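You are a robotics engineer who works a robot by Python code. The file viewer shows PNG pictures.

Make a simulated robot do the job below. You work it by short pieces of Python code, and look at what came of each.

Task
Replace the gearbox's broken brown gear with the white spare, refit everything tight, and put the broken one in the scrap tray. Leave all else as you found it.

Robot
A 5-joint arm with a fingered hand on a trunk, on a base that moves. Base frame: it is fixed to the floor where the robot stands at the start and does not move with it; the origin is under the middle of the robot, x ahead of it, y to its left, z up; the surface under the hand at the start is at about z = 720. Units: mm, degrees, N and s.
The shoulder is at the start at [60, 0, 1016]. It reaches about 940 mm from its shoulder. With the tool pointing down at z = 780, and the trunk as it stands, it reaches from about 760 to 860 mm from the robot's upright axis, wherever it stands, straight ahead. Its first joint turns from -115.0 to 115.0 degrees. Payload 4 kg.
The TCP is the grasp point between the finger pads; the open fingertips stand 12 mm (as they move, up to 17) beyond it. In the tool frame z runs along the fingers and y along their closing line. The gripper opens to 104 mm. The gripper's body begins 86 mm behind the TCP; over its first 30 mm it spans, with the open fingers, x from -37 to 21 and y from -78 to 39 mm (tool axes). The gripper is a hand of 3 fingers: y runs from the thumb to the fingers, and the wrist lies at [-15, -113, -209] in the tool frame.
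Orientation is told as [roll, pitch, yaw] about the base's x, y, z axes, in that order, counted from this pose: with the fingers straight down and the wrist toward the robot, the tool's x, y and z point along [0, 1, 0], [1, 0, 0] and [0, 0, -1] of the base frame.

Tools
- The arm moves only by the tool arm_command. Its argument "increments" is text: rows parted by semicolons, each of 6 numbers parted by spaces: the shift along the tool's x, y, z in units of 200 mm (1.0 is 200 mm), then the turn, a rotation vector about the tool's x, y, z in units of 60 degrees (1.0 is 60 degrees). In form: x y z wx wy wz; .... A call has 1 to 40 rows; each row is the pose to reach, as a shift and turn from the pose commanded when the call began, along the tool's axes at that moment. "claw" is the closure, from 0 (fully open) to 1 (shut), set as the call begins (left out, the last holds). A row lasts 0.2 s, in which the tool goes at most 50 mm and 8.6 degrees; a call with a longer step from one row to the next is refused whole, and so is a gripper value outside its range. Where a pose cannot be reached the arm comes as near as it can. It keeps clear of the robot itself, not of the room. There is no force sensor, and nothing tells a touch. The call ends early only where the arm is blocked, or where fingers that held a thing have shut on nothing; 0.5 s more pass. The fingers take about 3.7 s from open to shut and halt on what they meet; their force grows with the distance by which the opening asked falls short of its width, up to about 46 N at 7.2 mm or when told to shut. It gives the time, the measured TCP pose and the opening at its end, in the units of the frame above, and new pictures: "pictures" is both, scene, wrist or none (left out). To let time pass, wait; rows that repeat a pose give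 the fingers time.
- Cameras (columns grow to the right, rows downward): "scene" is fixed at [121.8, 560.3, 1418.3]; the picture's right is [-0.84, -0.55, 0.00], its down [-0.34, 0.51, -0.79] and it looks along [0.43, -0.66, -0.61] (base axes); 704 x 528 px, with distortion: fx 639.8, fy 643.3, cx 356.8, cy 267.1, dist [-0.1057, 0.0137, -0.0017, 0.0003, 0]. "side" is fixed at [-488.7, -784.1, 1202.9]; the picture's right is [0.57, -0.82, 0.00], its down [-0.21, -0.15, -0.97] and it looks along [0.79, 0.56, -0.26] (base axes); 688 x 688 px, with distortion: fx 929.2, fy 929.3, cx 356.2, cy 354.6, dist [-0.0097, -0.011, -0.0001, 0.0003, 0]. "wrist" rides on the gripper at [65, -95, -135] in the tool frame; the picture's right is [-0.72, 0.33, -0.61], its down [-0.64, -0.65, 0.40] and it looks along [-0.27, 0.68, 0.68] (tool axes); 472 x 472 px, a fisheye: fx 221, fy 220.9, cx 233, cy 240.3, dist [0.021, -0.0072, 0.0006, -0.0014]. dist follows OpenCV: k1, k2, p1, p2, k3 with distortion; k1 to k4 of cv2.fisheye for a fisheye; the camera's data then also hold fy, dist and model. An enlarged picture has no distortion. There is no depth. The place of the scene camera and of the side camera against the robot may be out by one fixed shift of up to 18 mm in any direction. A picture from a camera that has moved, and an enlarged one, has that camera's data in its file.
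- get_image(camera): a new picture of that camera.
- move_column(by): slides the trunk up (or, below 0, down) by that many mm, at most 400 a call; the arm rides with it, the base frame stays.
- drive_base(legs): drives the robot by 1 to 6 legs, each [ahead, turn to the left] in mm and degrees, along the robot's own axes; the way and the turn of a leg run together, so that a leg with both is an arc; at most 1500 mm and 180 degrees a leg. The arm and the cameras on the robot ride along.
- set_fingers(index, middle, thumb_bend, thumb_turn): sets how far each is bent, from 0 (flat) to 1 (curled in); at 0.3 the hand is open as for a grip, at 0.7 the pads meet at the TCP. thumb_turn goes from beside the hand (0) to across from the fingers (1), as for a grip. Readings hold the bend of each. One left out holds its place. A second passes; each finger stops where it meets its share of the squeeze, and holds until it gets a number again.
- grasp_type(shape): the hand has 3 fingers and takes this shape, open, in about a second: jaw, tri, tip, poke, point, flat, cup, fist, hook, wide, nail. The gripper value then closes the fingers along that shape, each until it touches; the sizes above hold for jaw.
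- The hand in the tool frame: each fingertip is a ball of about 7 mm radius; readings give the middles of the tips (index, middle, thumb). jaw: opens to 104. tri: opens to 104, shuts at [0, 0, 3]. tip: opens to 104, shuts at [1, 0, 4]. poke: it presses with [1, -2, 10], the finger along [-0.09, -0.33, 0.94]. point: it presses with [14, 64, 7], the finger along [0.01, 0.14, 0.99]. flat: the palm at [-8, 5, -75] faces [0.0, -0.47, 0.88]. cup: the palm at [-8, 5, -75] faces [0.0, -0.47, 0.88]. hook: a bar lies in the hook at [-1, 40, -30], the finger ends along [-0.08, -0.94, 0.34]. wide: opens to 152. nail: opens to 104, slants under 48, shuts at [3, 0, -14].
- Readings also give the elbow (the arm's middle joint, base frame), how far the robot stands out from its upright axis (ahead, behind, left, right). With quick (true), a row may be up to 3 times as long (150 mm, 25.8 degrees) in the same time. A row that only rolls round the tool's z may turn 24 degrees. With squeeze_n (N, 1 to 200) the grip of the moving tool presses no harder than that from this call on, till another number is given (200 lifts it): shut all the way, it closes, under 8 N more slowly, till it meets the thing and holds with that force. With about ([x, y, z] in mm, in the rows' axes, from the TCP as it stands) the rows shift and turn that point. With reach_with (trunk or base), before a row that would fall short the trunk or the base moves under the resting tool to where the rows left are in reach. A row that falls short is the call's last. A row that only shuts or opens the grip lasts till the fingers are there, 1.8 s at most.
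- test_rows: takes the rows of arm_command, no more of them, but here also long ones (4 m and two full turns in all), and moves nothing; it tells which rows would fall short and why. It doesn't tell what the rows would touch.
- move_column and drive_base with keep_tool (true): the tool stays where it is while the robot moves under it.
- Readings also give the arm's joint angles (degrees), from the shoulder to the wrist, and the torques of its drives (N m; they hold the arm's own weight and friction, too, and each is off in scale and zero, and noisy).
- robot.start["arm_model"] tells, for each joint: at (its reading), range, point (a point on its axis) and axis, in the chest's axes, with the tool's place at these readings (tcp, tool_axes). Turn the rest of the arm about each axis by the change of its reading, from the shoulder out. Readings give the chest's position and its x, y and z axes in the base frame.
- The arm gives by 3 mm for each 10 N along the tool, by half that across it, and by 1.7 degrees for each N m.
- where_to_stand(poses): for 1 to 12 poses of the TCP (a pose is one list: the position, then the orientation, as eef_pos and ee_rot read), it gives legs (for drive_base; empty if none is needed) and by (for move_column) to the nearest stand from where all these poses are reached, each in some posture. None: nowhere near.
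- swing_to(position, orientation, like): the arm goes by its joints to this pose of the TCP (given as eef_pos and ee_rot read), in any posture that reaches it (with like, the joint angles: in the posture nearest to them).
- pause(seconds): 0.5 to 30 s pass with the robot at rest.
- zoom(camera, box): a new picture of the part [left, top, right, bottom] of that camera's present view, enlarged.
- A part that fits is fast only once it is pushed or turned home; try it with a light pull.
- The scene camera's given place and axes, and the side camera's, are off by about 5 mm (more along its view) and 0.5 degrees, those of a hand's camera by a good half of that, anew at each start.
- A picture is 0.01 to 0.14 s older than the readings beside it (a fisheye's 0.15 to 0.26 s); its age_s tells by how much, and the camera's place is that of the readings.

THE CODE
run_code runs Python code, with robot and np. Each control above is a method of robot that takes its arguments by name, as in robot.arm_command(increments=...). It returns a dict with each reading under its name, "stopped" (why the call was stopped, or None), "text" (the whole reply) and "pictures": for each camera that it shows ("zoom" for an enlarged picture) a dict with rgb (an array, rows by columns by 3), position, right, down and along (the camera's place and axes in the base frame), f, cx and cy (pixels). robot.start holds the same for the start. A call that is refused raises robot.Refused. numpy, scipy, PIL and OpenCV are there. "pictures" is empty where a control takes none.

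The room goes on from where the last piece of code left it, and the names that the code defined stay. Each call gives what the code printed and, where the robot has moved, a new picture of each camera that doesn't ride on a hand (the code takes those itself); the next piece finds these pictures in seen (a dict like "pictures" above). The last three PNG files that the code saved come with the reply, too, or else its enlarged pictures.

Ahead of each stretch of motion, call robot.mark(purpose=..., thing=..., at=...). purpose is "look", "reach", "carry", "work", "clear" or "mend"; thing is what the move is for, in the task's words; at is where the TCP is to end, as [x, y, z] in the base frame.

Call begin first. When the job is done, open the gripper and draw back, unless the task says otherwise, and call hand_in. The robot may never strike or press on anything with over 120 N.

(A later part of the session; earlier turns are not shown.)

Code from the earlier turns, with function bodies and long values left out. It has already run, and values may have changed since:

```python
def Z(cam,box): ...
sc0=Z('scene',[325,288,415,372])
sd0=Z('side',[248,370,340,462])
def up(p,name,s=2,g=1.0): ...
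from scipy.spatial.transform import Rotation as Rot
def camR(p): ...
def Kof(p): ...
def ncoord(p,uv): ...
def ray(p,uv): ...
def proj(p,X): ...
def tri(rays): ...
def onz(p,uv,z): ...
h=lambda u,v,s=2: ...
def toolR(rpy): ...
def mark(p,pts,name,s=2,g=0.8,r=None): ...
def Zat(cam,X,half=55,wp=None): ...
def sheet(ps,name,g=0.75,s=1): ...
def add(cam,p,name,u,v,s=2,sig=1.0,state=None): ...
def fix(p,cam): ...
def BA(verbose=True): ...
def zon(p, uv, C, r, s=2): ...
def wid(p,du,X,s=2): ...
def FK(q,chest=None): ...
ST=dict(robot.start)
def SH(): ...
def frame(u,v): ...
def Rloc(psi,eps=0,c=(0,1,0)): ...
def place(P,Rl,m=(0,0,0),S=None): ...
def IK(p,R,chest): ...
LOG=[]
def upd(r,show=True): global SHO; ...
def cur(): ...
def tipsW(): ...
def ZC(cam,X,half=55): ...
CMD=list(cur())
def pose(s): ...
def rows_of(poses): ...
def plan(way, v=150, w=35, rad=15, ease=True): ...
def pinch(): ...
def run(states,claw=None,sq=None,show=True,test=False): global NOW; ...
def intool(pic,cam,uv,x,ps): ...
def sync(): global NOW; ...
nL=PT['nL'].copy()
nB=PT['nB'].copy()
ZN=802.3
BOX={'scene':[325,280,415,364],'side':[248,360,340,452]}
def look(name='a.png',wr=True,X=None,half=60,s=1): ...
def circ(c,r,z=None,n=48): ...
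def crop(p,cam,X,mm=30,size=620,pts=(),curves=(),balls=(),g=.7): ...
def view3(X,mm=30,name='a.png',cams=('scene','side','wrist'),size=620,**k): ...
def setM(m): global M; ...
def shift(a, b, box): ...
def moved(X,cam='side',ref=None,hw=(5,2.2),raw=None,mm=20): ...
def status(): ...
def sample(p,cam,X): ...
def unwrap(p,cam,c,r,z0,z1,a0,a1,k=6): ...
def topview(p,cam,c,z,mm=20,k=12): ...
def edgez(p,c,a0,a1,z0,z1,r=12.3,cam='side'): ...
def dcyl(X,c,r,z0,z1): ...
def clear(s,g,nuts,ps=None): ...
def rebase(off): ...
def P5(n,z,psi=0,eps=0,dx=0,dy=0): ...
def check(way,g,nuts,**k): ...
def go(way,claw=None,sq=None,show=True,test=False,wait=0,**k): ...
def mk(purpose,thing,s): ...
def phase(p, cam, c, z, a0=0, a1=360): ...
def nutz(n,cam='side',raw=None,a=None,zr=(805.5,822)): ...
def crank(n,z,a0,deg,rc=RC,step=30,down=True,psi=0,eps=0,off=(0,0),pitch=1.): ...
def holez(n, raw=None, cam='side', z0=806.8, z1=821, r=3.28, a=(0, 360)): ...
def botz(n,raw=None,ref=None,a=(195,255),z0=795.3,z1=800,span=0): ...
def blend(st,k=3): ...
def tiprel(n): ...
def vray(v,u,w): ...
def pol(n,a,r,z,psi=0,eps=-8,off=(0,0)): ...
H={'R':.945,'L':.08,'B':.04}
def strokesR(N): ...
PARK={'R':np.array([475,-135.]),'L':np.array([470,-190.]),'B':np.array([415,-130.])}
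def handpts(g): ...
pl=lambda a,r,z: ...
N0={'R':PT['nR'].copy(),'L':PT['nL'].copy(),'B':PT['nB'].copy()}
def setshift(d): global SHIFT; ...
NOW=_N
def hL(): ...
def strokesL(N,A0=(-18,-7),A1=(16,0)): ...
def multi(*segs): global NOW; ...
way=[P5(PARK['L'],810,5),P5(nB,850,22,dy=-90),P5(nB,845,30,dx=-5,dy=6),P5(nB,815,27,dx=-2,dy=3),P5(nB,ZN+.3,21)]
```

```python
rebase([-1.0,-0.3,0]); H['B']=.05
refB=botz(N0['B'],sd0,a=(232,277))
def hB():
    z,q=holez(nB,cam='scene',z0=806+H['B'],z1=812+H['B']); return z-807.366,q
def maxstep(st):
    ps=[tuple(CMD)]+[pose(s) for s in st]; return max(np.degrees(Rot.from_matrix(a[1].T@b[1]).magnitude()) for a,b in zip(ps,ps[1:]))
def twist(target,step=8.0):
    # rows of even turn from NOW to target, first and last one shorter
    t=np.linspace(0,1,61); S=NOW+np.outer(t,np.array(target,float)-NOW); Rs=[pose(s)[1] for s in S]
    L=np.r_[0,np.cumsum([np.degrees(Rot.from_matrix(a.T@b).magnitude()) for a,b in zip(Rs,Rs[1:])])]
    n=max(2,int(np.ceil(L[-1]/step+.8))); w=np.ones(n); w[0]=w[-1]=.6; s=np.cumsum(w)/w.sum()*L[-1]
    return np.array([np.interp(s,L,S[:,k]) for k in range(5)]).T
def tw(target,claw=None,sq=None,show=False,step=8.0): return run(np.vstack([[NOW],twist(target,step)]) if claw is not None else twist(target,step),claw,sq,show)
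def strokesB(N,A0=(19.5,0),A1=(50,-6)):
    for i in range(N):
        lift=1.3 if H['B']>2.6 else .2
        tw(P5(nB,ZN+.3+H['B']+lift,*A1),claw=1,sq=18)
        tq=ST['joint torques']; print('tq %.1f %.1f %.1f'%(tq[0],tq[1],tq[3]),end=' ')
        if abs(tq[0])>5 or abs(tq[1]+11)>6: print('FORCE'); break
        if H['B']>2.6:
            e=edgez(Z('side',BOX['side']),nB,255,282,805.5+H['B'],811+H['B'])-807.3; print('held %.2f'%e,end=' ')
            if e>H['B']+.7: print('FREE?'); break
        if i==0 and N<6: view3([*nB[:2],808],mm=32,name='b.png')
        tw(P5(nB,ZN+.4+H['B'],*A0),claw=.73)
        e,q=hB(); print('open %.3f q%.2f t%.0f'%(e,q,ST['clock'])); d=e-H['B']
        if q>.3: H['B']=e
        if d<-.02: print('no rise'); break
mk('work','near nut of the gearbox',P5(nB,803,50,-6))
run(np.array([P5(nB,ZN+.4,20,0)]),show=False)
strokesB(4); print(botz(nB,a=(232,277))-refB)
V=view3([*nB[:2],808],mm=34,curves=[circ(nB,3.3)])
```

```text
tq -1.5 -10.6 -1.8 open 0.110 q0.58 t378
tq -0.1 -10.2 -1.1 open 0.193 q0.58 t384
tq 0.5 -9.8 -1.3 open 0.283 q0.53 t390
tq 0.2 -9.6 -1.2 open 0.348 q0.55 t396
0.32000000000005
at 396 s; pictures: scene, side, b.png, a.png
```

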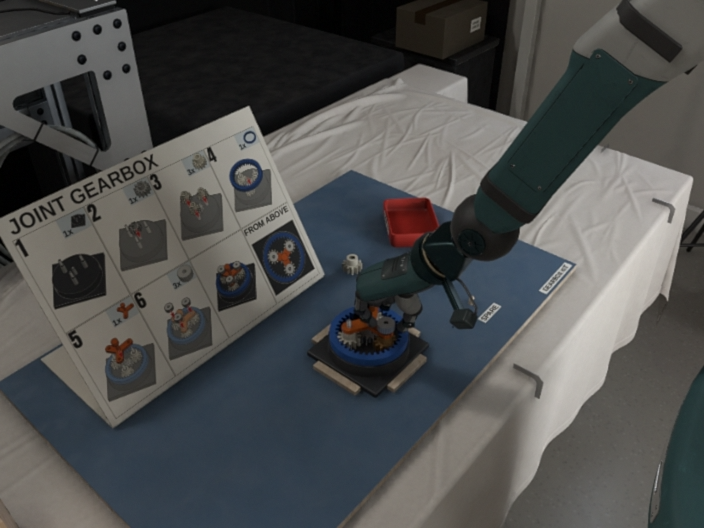

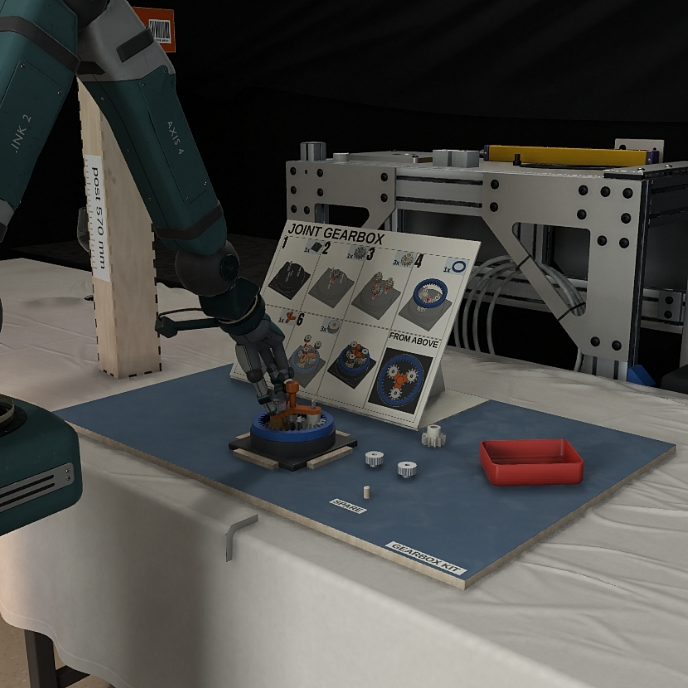

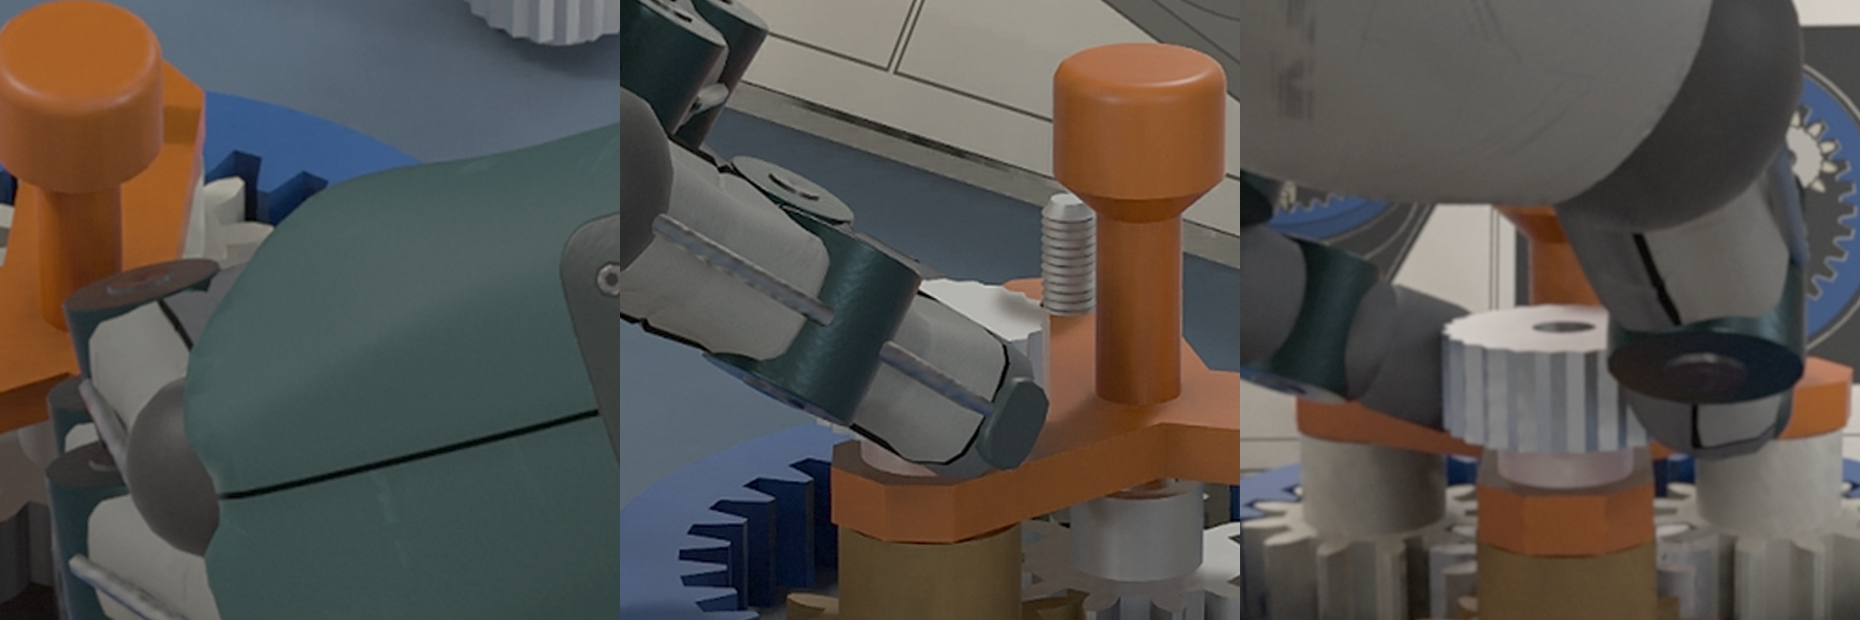

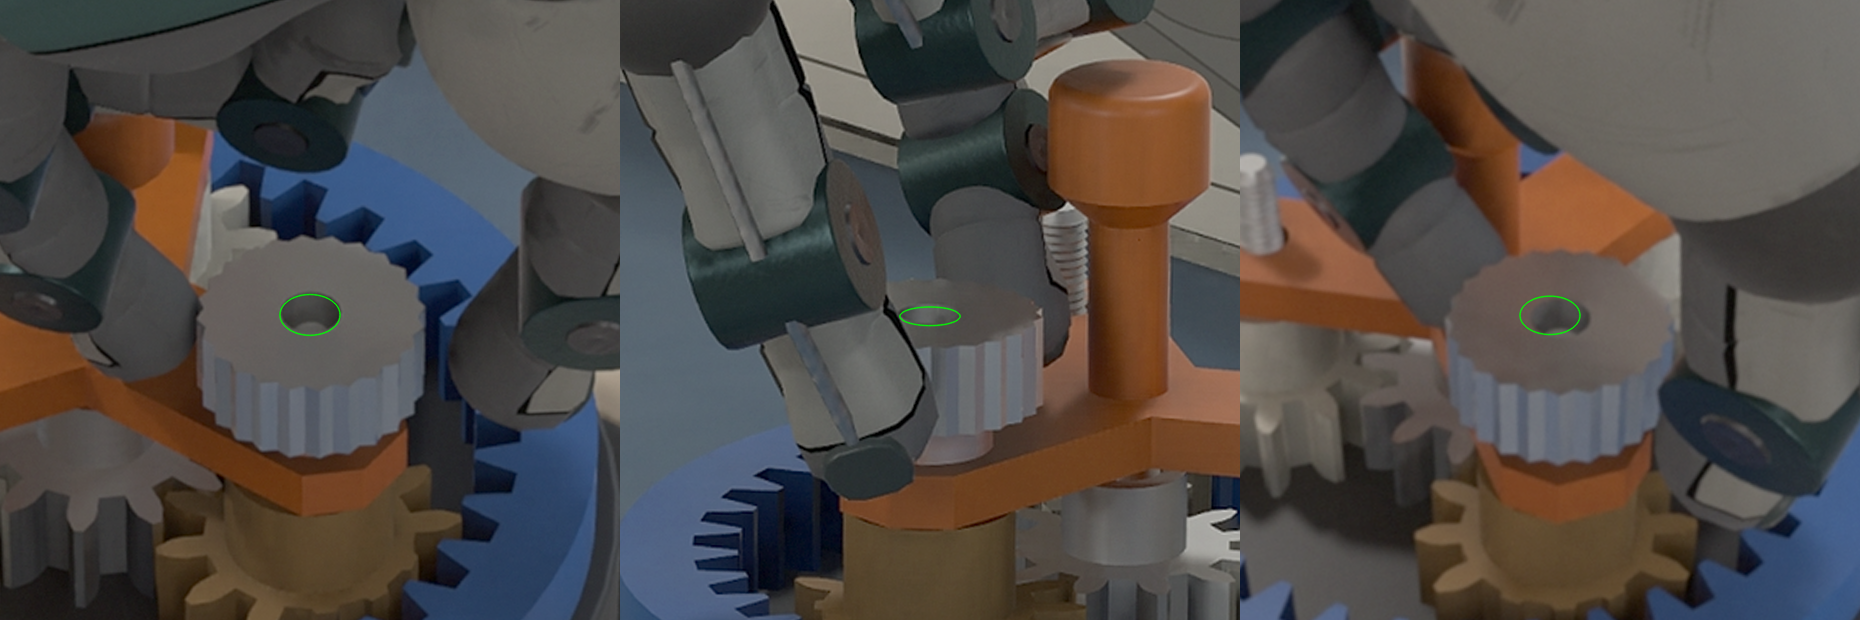

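```python
def hB2(): return botz(nB,a=(232,277),z0=795.3+H['B'],z1=800+H['B'])-refB
def strokesB(N,A0=(20,0),A1=(50.5,-6)):
    for i in range(N):
        tw(P5(nB,ZN+.5+H['B'],*A1),claw=1,sq=18)
        tq=ST['joint torques']; print('tq %.1f %.1f'%(tq[0],tq[1]),end=' ')
        if abs(tq[0])>5 or abs(tq[1]+11)>6: print('FORCE'); break
        tw(P5(nB,ZN+.4+H['B'],*A0),claw=.72)
        e=hB2(); d=e-H['B']; print('h %.2f'%e,end=' | ' if i%3<2 else '\n')
        if abs(d)>.4: print('odd'); break
        H['B']=e
        if d<-.03 or e>2.97 or (e>2.85 and d<.03): print('end'); break
H['B']=.32
strokesB(42); print(hB())
V=view3([*nB[:2],808],mm=34,curves=[circ(nB,3.3)])
```

```text
tq 0.0 -9.8 h 0.39 | tq 0.4 -10.1 h 0.48 | tq -0.1 -11.2 h 0.58
tq 0.2 -9.8 h 0.67 | tq -0.1 -10.1 h 0.75 | tq -0.2 -10.2 h 0.83
tq 0.5 -9.7 h 0.90 | tq 0.6 -10.0 h 1.00 | tq 0.3 -10.0 h 1.07
tq 0.5 -9.5 h 1.16 | tq -1.2 -11.0 h 1.27 | tq -1.2 -10.3 h 1.33
tq -0.1 -9.5 h 1.42 | tq 0.1 -10.3 h 1.51 | tq 0.4 -9.0 h 1.58
tq 0.6 -10.1 h 1.68 | tq 0.1 -9.0 h 1.76 | tq -2.9 -8.8 h 1.79
tq -1.1 -10.1 h 1.89 | tq -2.5 -9.7 h 1.97 | tq -2.7 -10.2 h 2.11
tq -2.4 -9.8 h 2.20 | tq -2.1 -10.5 h 2.29 | tq -0.8 -10.2 h 2.38
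tq -1.2 -9.1 h 2.46 | tq -2.5 -9.6 h 2.55 | tq -0.8 -10.5 h 2.64
tq -2.1 -10.0 h 2.72 | tq -1.9 -10.1 h 2.78 | tq 0.1 -9.9 h 2.87
tq -2.0 -9.9 h 2.97 | end
(2.34800000000007, 0.38)
at 575 s; pictures: scene, side, a.png
```

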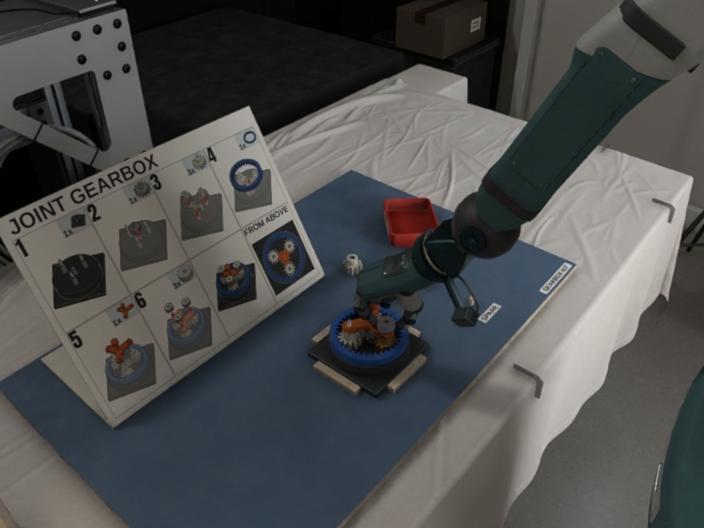

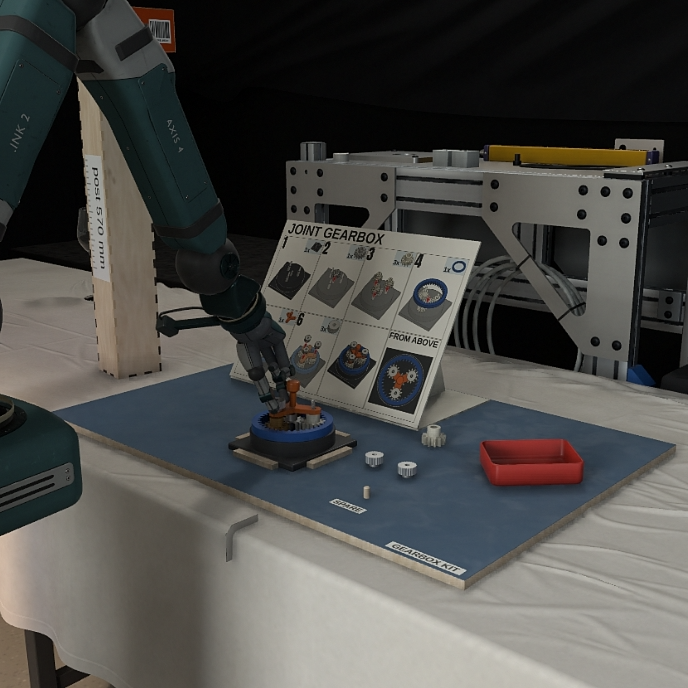

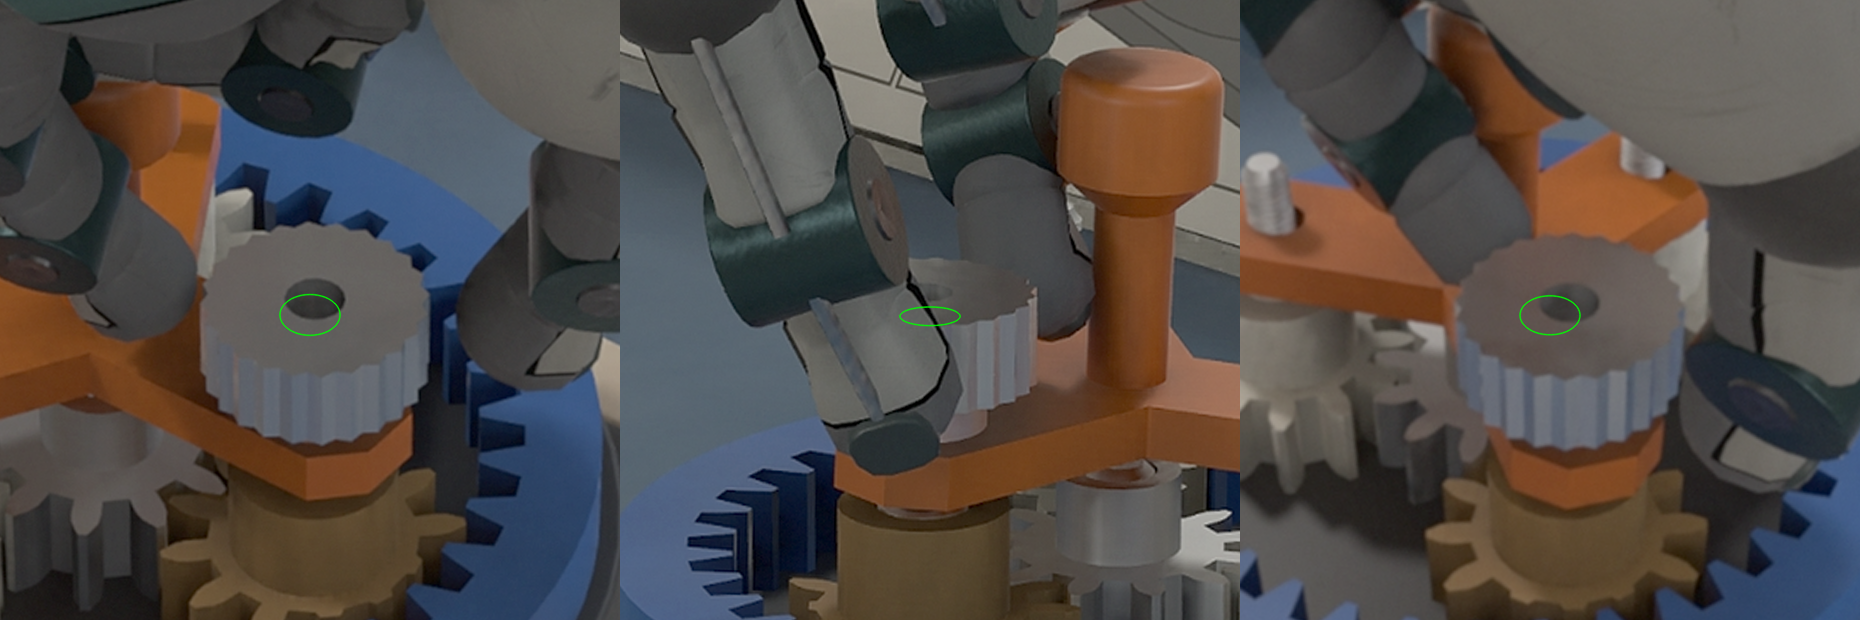

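```python
for l in LOG[-72::6]+LOG[-1:]: print(l['clock'],l['eef_pos'],l['ee_rot'],l['joint angles'],l['robot x, y, heading'],l['chest position'],l['joint torques'][0])
for l in LOG[-71::6]: print(l['clock'],l['eef_pos'],l['ee_rot'],l['joint angles'],l['robot x, y, heading'],l['chest position'],l['joint torques'][0])
p,R=cur(); print(p-CMD[0],np.degrees(Rot.from_matrix(R@CMD[1].T).as_rotvec()))
L2=look(wr=False)
```

```text
371.8 [430.9, -1.9, 805.5] [-16.9, -0.3, 21.1] [-0.1, 22.4, 0.0, 132.5, 0.0, -15.2, -26.6] [-99.9, 3.8, -0.2] [-99.4, 1.0, 1015.6] 0.24
387.1 [432.3, -0.1, 806.1] [-55.5, 5.9, 53.5] [-3.5, 29.0, 0.0, 143.3, 0.0, -51.5, -72.5] [-99.9, 3.8, -0.2] [-99.2, 1.1, 1015.6] 0.53
404.6 [430.9, -0.1, 806.5] [-57.2, 6.2, 54.1] [-3.6, 29.7, 0.0, 143.8, 0.0, -53.8, -74.0] [-99.9, 3.8, -0.2] [-99.0, 1.1, 1015.6] 0.4
421.8 [431.0, -0.5, 807.6] [-57.1, 5.9, 54.1] [-3.6, 29.8, 0.0, 143.9, 0.0, -54.2, -73.8] [-99.9, 3.8, -0.2] [-99.3, 1.0, 1015.6] -0.11
439.3 [431.6, -0.9, 806.7] [-57.4, 5.9, 54.1] [-3.6, 30.0, 0.0, 143.9, 0.0, -54.6, -74.0] [-99.9, 3.8, -0.2] [-99.1, 1.1, 1015.6] 0.58
456.9 [431.7, -0.9, 807.3] [-57.5, 6.1, 54.1] [-3.5, 29.9, 0.0, 143.9, 0.0, -54.4, -74.2] [-99.9, 3.8, -0.2] [-99.2, 0.9, 1015.6] -1.2
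473.7 [431.6, -1.5, 807.3] [-57.1, 6.1, 54.0] [-3.5, 29.5, 0.0, 143.8, 0.0, -53.5, -73.9] [-99.9, 3.8, -0.2] [-99.0, 1.1, 1015.6] 0.11
490.8 [433.3, -1.2, 808.9] [-57.4, 5.9, 53.9] [-3.5, 29.5, 0.0, 143.9, 0.0, -54.1, -74.0] [-99.9, 3.8, -0.2] [-99.3, 1.0, 1015.6] 0.15
508.2 [433.5, -2.2, 807.8] [-57.3, 6.3, 54.0] [-3.4, 29.5, 0.0, 143.6, 0.0, -53.5, -74.1] [-99.9, 3.8, -0.2] [-100.0, 0.2, 1016.3] -2.47
525.3 [433.9, -2.8, 808.5] [-57.4, 5.9, 53.9] [-3.4, 29.6, 0.0, 143.7, 0.0, -54.0, -74.0] [-99.9, 3.8, -0.2] [-99.5, -0.5, 1016.4] -2.11
542.5 [433.7, -1.5, 809.8] [-57.4, 6.0, 53.9] [-3.4, 29.5, 0.0, 143.6, 0.0, -53.7, -74.2] [-99.9, 3.8, -0.2] [-99.1, -0.0, 1016.5] -2.47
559.6 [433.3, -2.7, 808.1] [-57.2, 6.1, 53.9] [-3.3, 29.3, 0.0, 143.6, 0.0, -53.3, -74.2] [-99.9, 3.8, -0.2] [-100.6, 0.0, 1016.3] -1.85
574.6 [433.5, -5.0, 810.7] [-16.2, -0.1, 19.8] [0.4, 21.9, 0.0, 131.9, 0.0, -13.9, -25.7] [-99.9, 3.8, -0.2] [-100.1, -0.5, 1017.0] 0.59
372.3 [431.7, -2.1, 806.1] [-16.0, 0.1, 20.1] [0.0, 22.6, 0.0, 131.9, 0.0, -14.2, -25.5] [-99.9, 3.8, -0.2] [-99.3, 1.0, 1015.6] 0.31
390.0 [432.9, -1.4, 806.4] [-15.6, 0.1, 19.6] [0.0, 22.5, 0.0, 131.8, 0.0, -13.9, -24.9] [-99.9, 3.8, -0.2] [-99.4, 1.1, 1015.6] 0.13
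407.6 [434.2, -1.9, 807.0] [-15.8, 0.2, 19.8] [0.0, 22.5, 0.0, 131.7, 0.0, -13.8, -25.3] [-99.9, 3.8, -0.2] [-99.4, 1.0, 1015.6] -0.13
424.8 [431.8, -2.5, 807.9] [-15.9, 0.3, 19.8] [0.1, 22.2, 0.0, 132.0, 0.0, -13.9, -25.4] [-99.9, 3.8, -0.2] [-99.4, 1.0, 1015.6] 0.22
442.2 [431.7, -3.4, 807.1] [-16.2, -0.1, 20.2] [0.1, 22.3, 0.0, 132.1, 0.0, -14.4, -25.7] [-99.9, 3.8, -0.2] [-99.4, 1.0, 1015.6] 0.25
459.6 [433.5, -1.6, 808.4] [-16.0, 0.2, 20.0] [0.2, 22.2, 0.0, 131.8, 0.0, -13.7, -25.6] [-99.9, 3.8, -0.2] [-99.4, 1.1, 1015.6] 0.47
476.6 [432.4, -1.6, 809.6] [-16.2, 0.1, 20.2] [0.2, 22.1, 0.0, 131.8, 0.0, -13.7, -25.8] [-99.9, 3.8, -0.2] [-99.4, 1.1, 1015.6] 0.44
493.7 [433.3, -4.2, 808.0] [-16.2, -0.1, 20.1] [0.2, 22.3, 0.0, 132.0, 0.0, -14.3, -25.7] [-99.9, 3.8, -0.2] [-99.4, 1.1, 1015.6] 0.07
511.0 [432.6, -3.1, 810.4] [-15.9, 0.2, 19.8] [0.2, 22.1, 0.0, 131.7, 0.0, -13.4, -25.4] [-99.9, 3.8, -0.2] [-100.5, 0.6, 1016.3] 0.33
528.2 [432.1, -4.0, 809.5] [-16.0, 0.2, 20.0] [0.2, 21.9, 0.0, 132.0, 0.0, -13.6, -25.6] [-99.9, 3.8, -0.2] [-99.9, 0.0, 1016.4] 0.49
545.3 [432.5, -2.6, 811.1] [-15.9, 0.2, 20.0] [0.2, 22.0, 0.0, 131.7, 0.0, -13.3, -25.4] [-99.9, 3.8, -0.2] [-99.5, 0.4, 1016.5] 0.4
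562.5 [432.3, -3.9, 810.9] [-16.3, 0.2, 20.2] [0.3, 21.9, 0.0, 131.9, 0.0, -13.6, -25.9] [-99.9, 3.8, -0.2] [-101.1, 0.3, 1016.3] 0.84
[ 0.32 -4.74  1.75] [-0.23 -0.19 -0.27]
at 575 s; pictures: a.png
```

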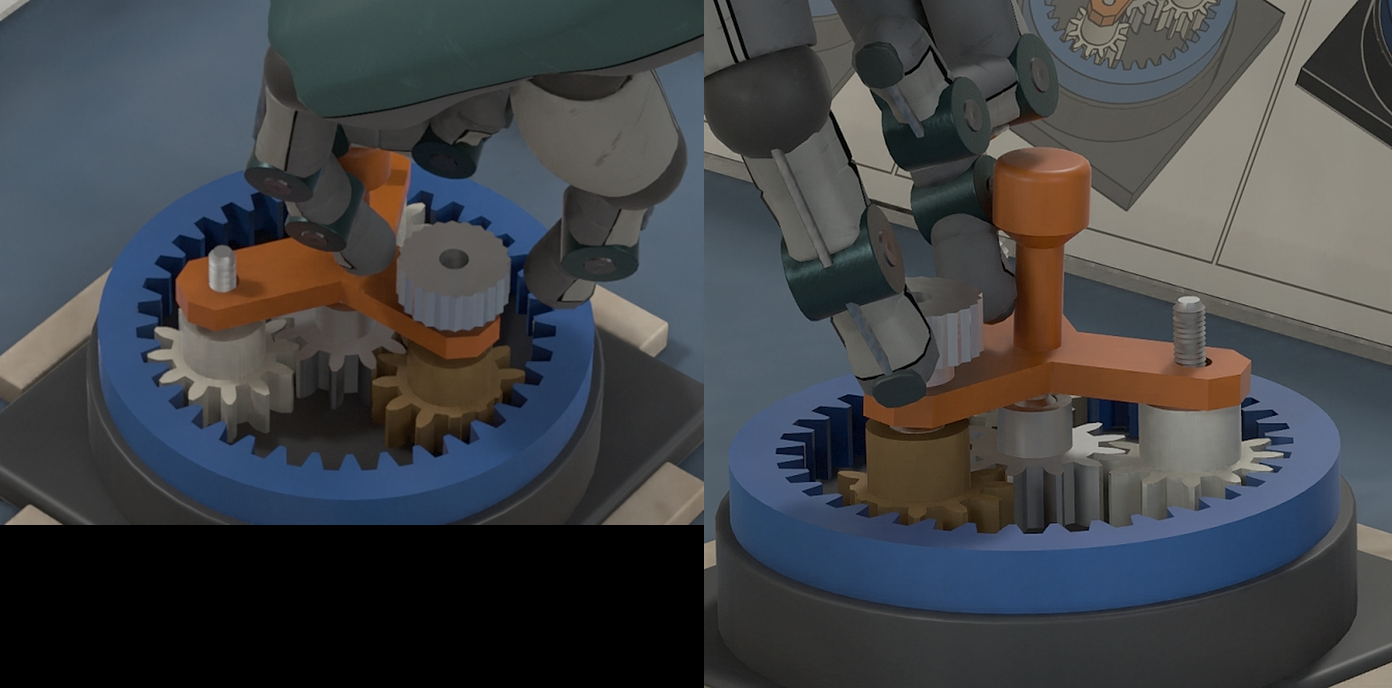

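```python
setshift([-1.0,0.05]); rebase([0.7,-2.7,0.5])
go([P5(nB,ZN+3.2,21,0)],v=20)
go([P5(nB,ZN+5.2,33,0)],claw=1,sq=12,wait=1,v=10,w=25)
V=view3([*nB[:2],808],mm=34,curves=[circ(nB,3.3),circ(nB,3.3,810.3)])
```

```text
t 575.9 stop None err [-0.9  -2.64  0.93] [-0.27 -0.1  -0.03] w 29.2 pinch [431.69  -2.83 806.58] tips [0.2, 22.1, 3.7] [0.9, -21.8, 2.7] tq [0.12, -11.28, -5.39, -0.52, -0.13]
t 578.4 stop None err [-0.76 -2.58  0.94] [-0.11  0.16 -0.1 ] w 18.3 pinch [431.78  -2.26 807.94] tips [0.6, 17.3, 4.3] [1.7, -16.4, 2.8] tq [-0.21, -11.63, -3.75, -0.36, -0.13]
at 578 s; pictures: scene, side, a.png
```

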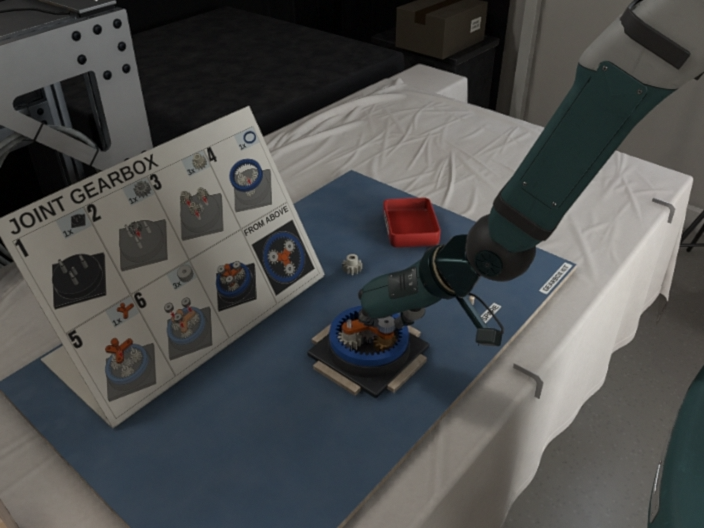

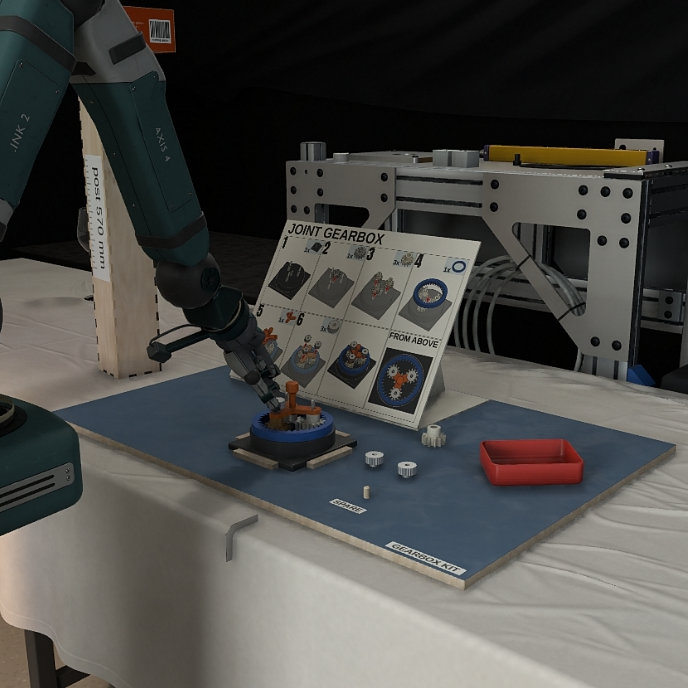

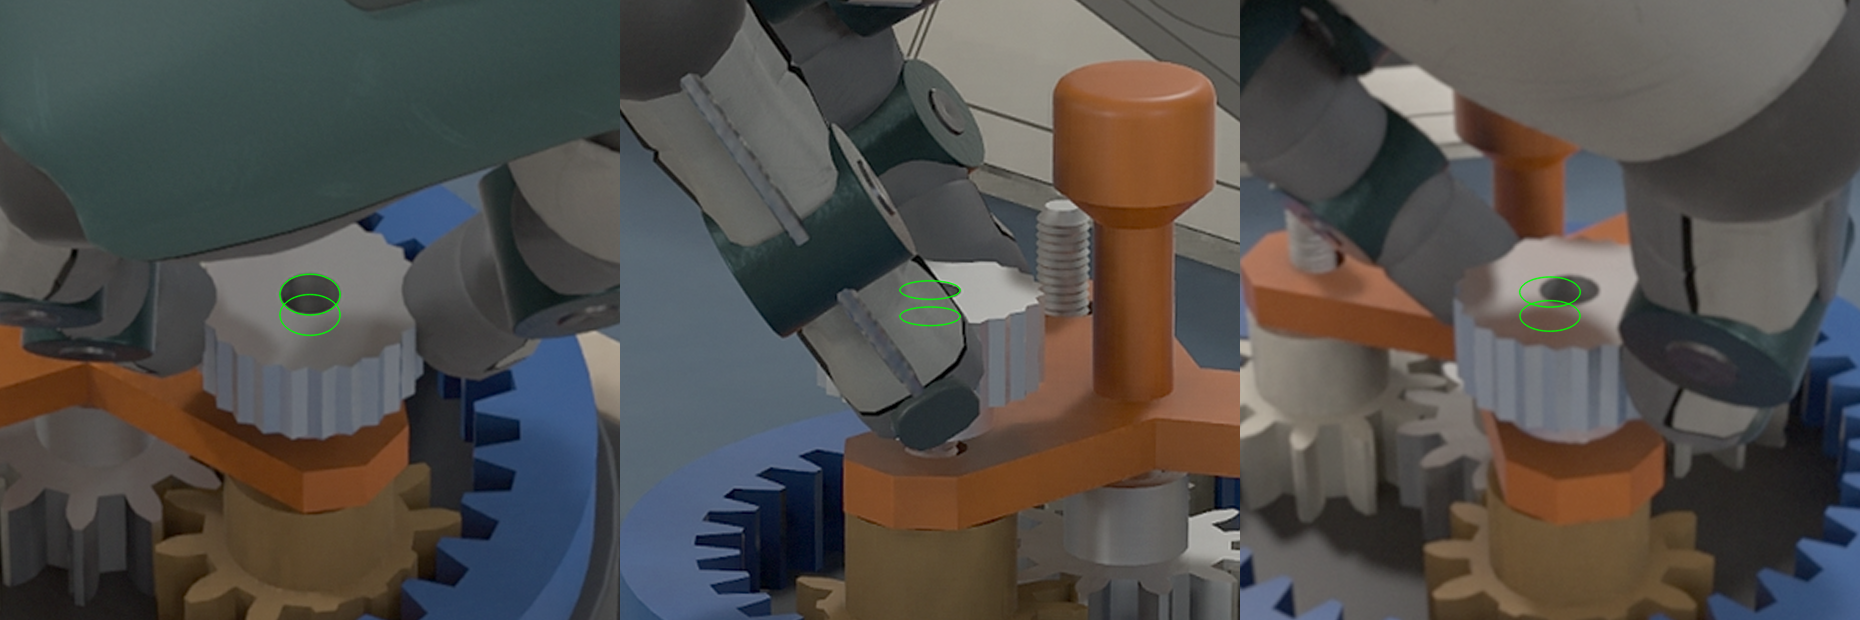

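```python
go([P5(nB,ZN+5.6,44,-3)],v=10,w=25)
V=view3([*nB[:2],808],mm=34,curves=[circ(nB,12.5,810.3)])
```

```text
t 579.8 stop None err [-0.09 -1.42  1.47] [-0.11 -0.12 -0.08] w 18.2 pinch [432.04  -1.4  808.43] tips [0.6, 17.3, 4.3] [2.3, -17.1, 3.1] tq [-0.45, -11.33, -4.01, -0.83, -0.22]
at 580 s; pictures: scene, side, a.png
```

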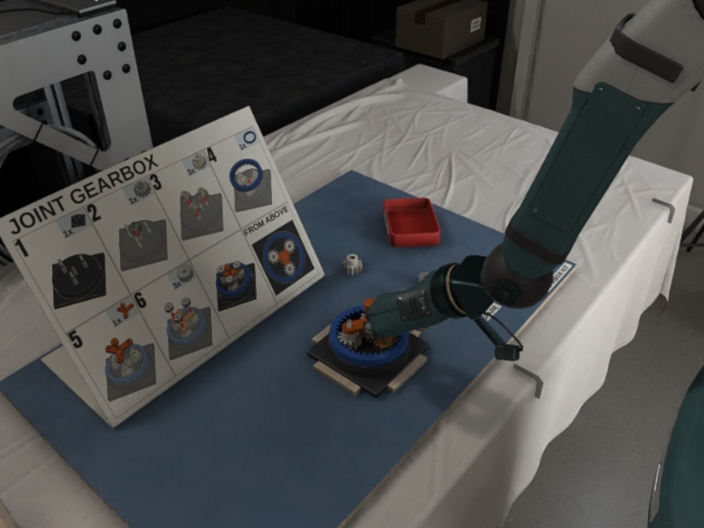

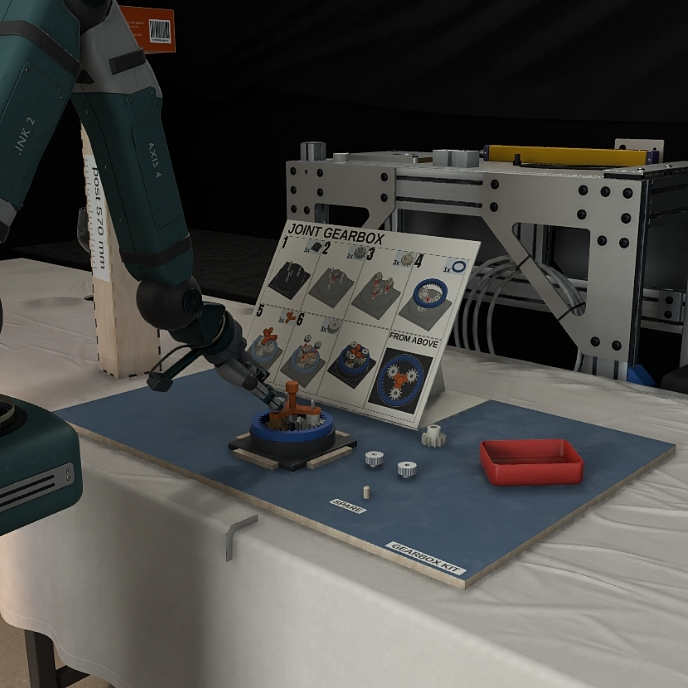

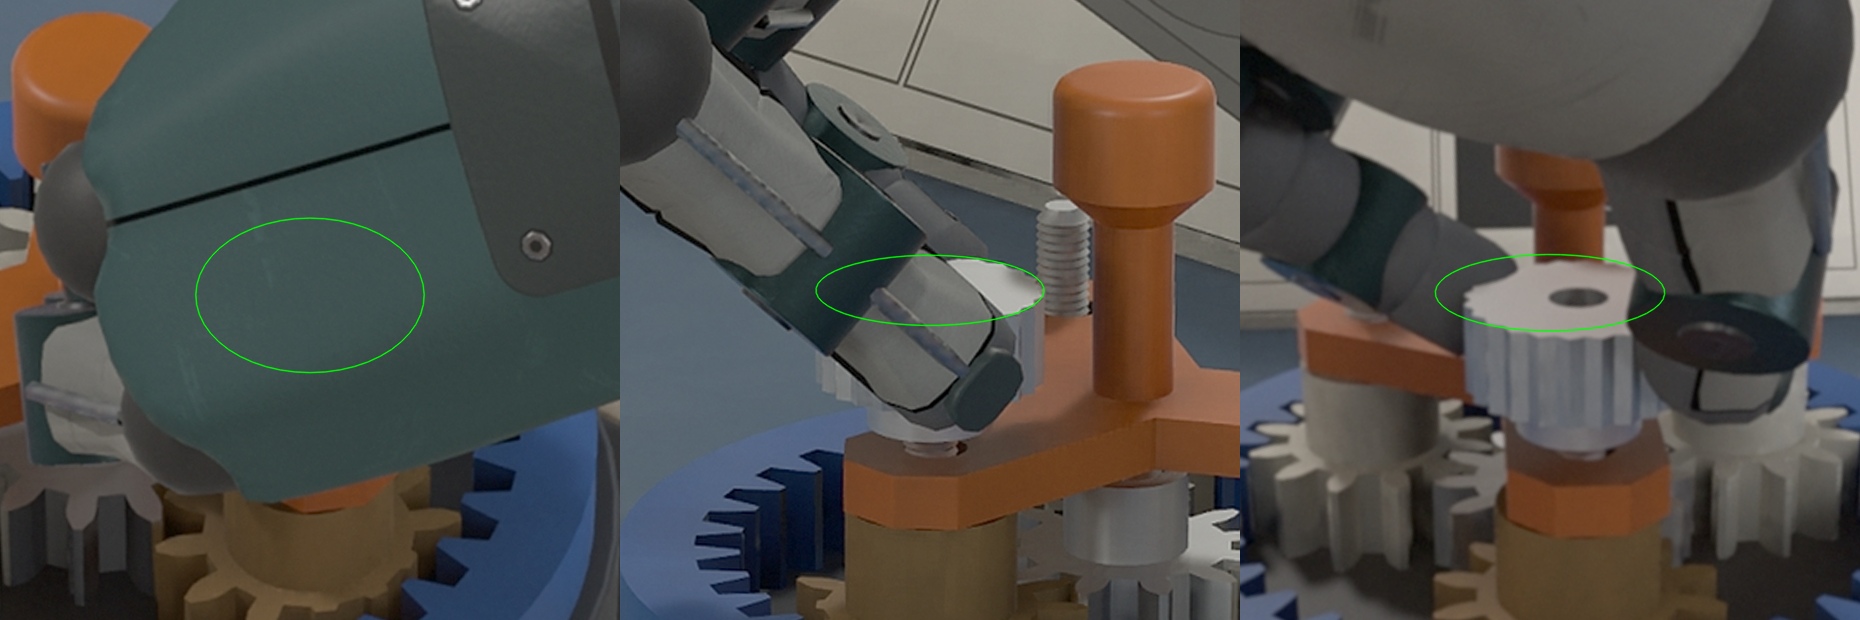

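```python
tw(P5(nB,ZN+3,21,0),claw=.72); print(hB2(),hB())
go([P5(nB,ZN+5.0,37,-1)],claw=1,sq=15,wait=1,v=10,w=30)
V=view3([*nB[:2],808],mm=34,curves=[circ(nB,12.5,810.3)])
```

```text
2.900000000000091 (3.0650000000000546, 0.74)
t 584.7 stop None err [ 0.04 -2.25 -0.04] [ 0.09 -0.05 -0.16] w 16.1 pinch [432.53  -2.42 805.99] tips [0.9, 16.7, 4.9] [1.6, -16.4, 3.8] tq [0.17, -12.17, -4.64, -0.65, -0.22]
at 585 s; pictures: scene, side, a.png
```

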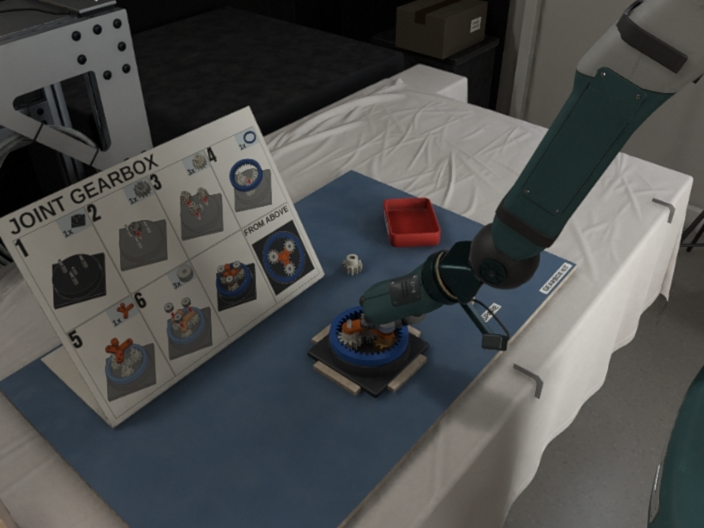

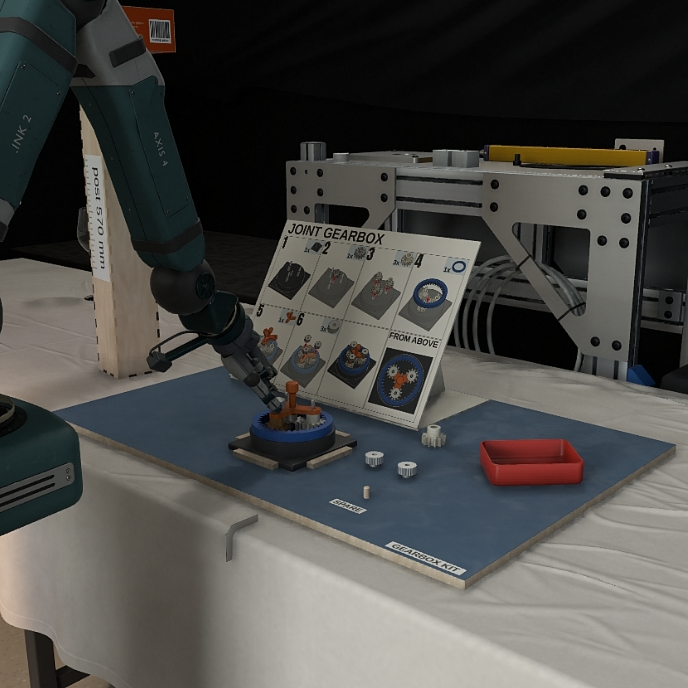

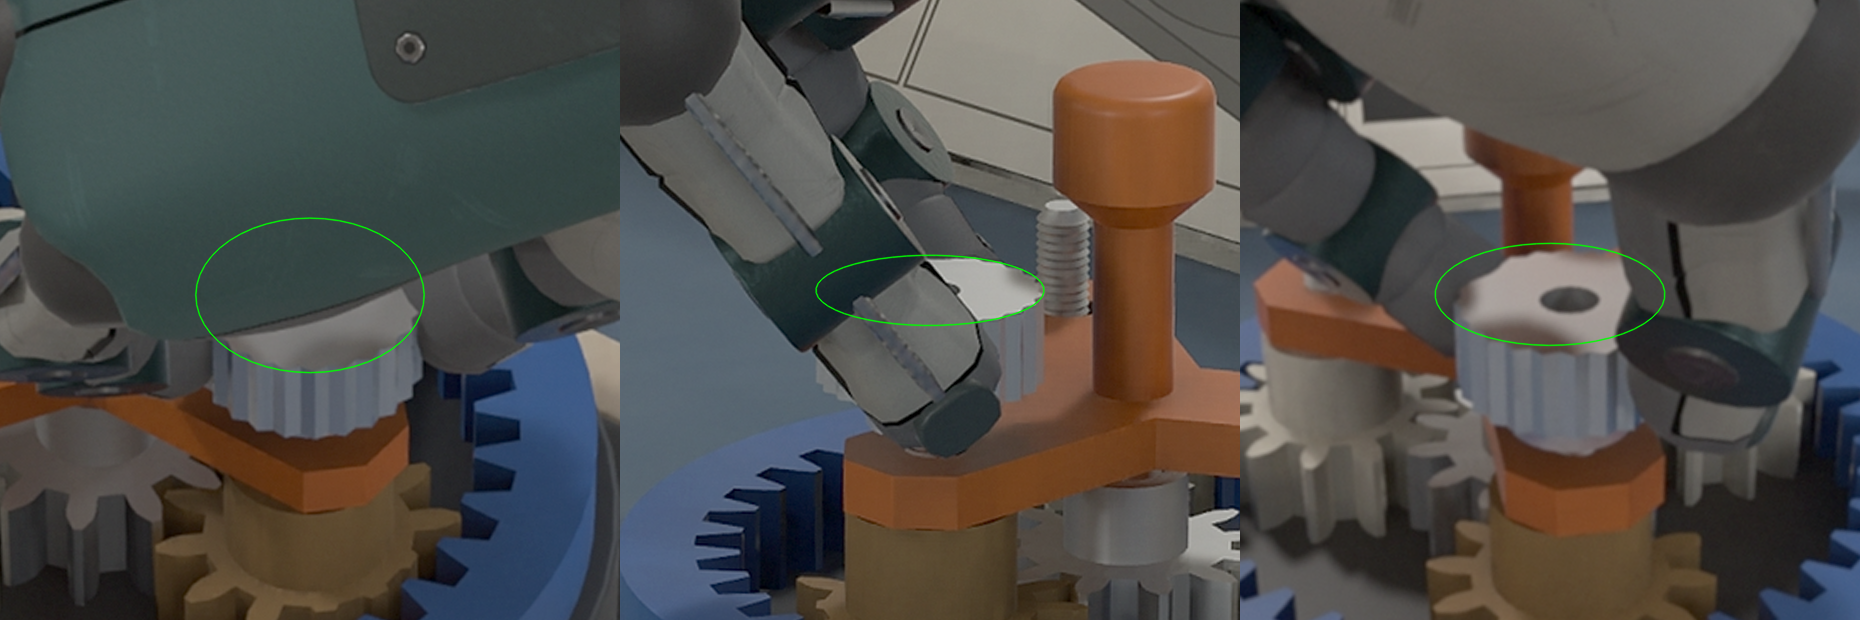

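```python
tw(P5(nB,ZN+4.2,50,-6))
V=view3([*nB[:2],808],mm=34,curves=[circ(nB,12.5,810.3)],name='b.png',cams=('side','wrist'))
tw(P5(nB,ZN+3,21,0),claw=.72); print(hB2(),hB())
go([P5(nB,ZN+5.2,31,0)],claw=1,sq=15,wait=1,v=10,w=25)
V=view3([*nB[:2],808],mm=34,curves=[circ(nB,12.5,810.3)])
```

```text
2.900000000000091 (2.9880000000000564, 0.54)
t 591.1 stop None err [-0.18 -0.89  0.89] [-0.1  -0.18 -0.06] w 19.0 pinch [432.21  -0.62 808.34] tips [1.1, 16.8, 3.5] [0.9, -16.3, 2.8] tq [-0.38, -10.52, -4.59, -0.55, -0.08]
at 591 s; pictures: scene, side, b.png, a.png
```

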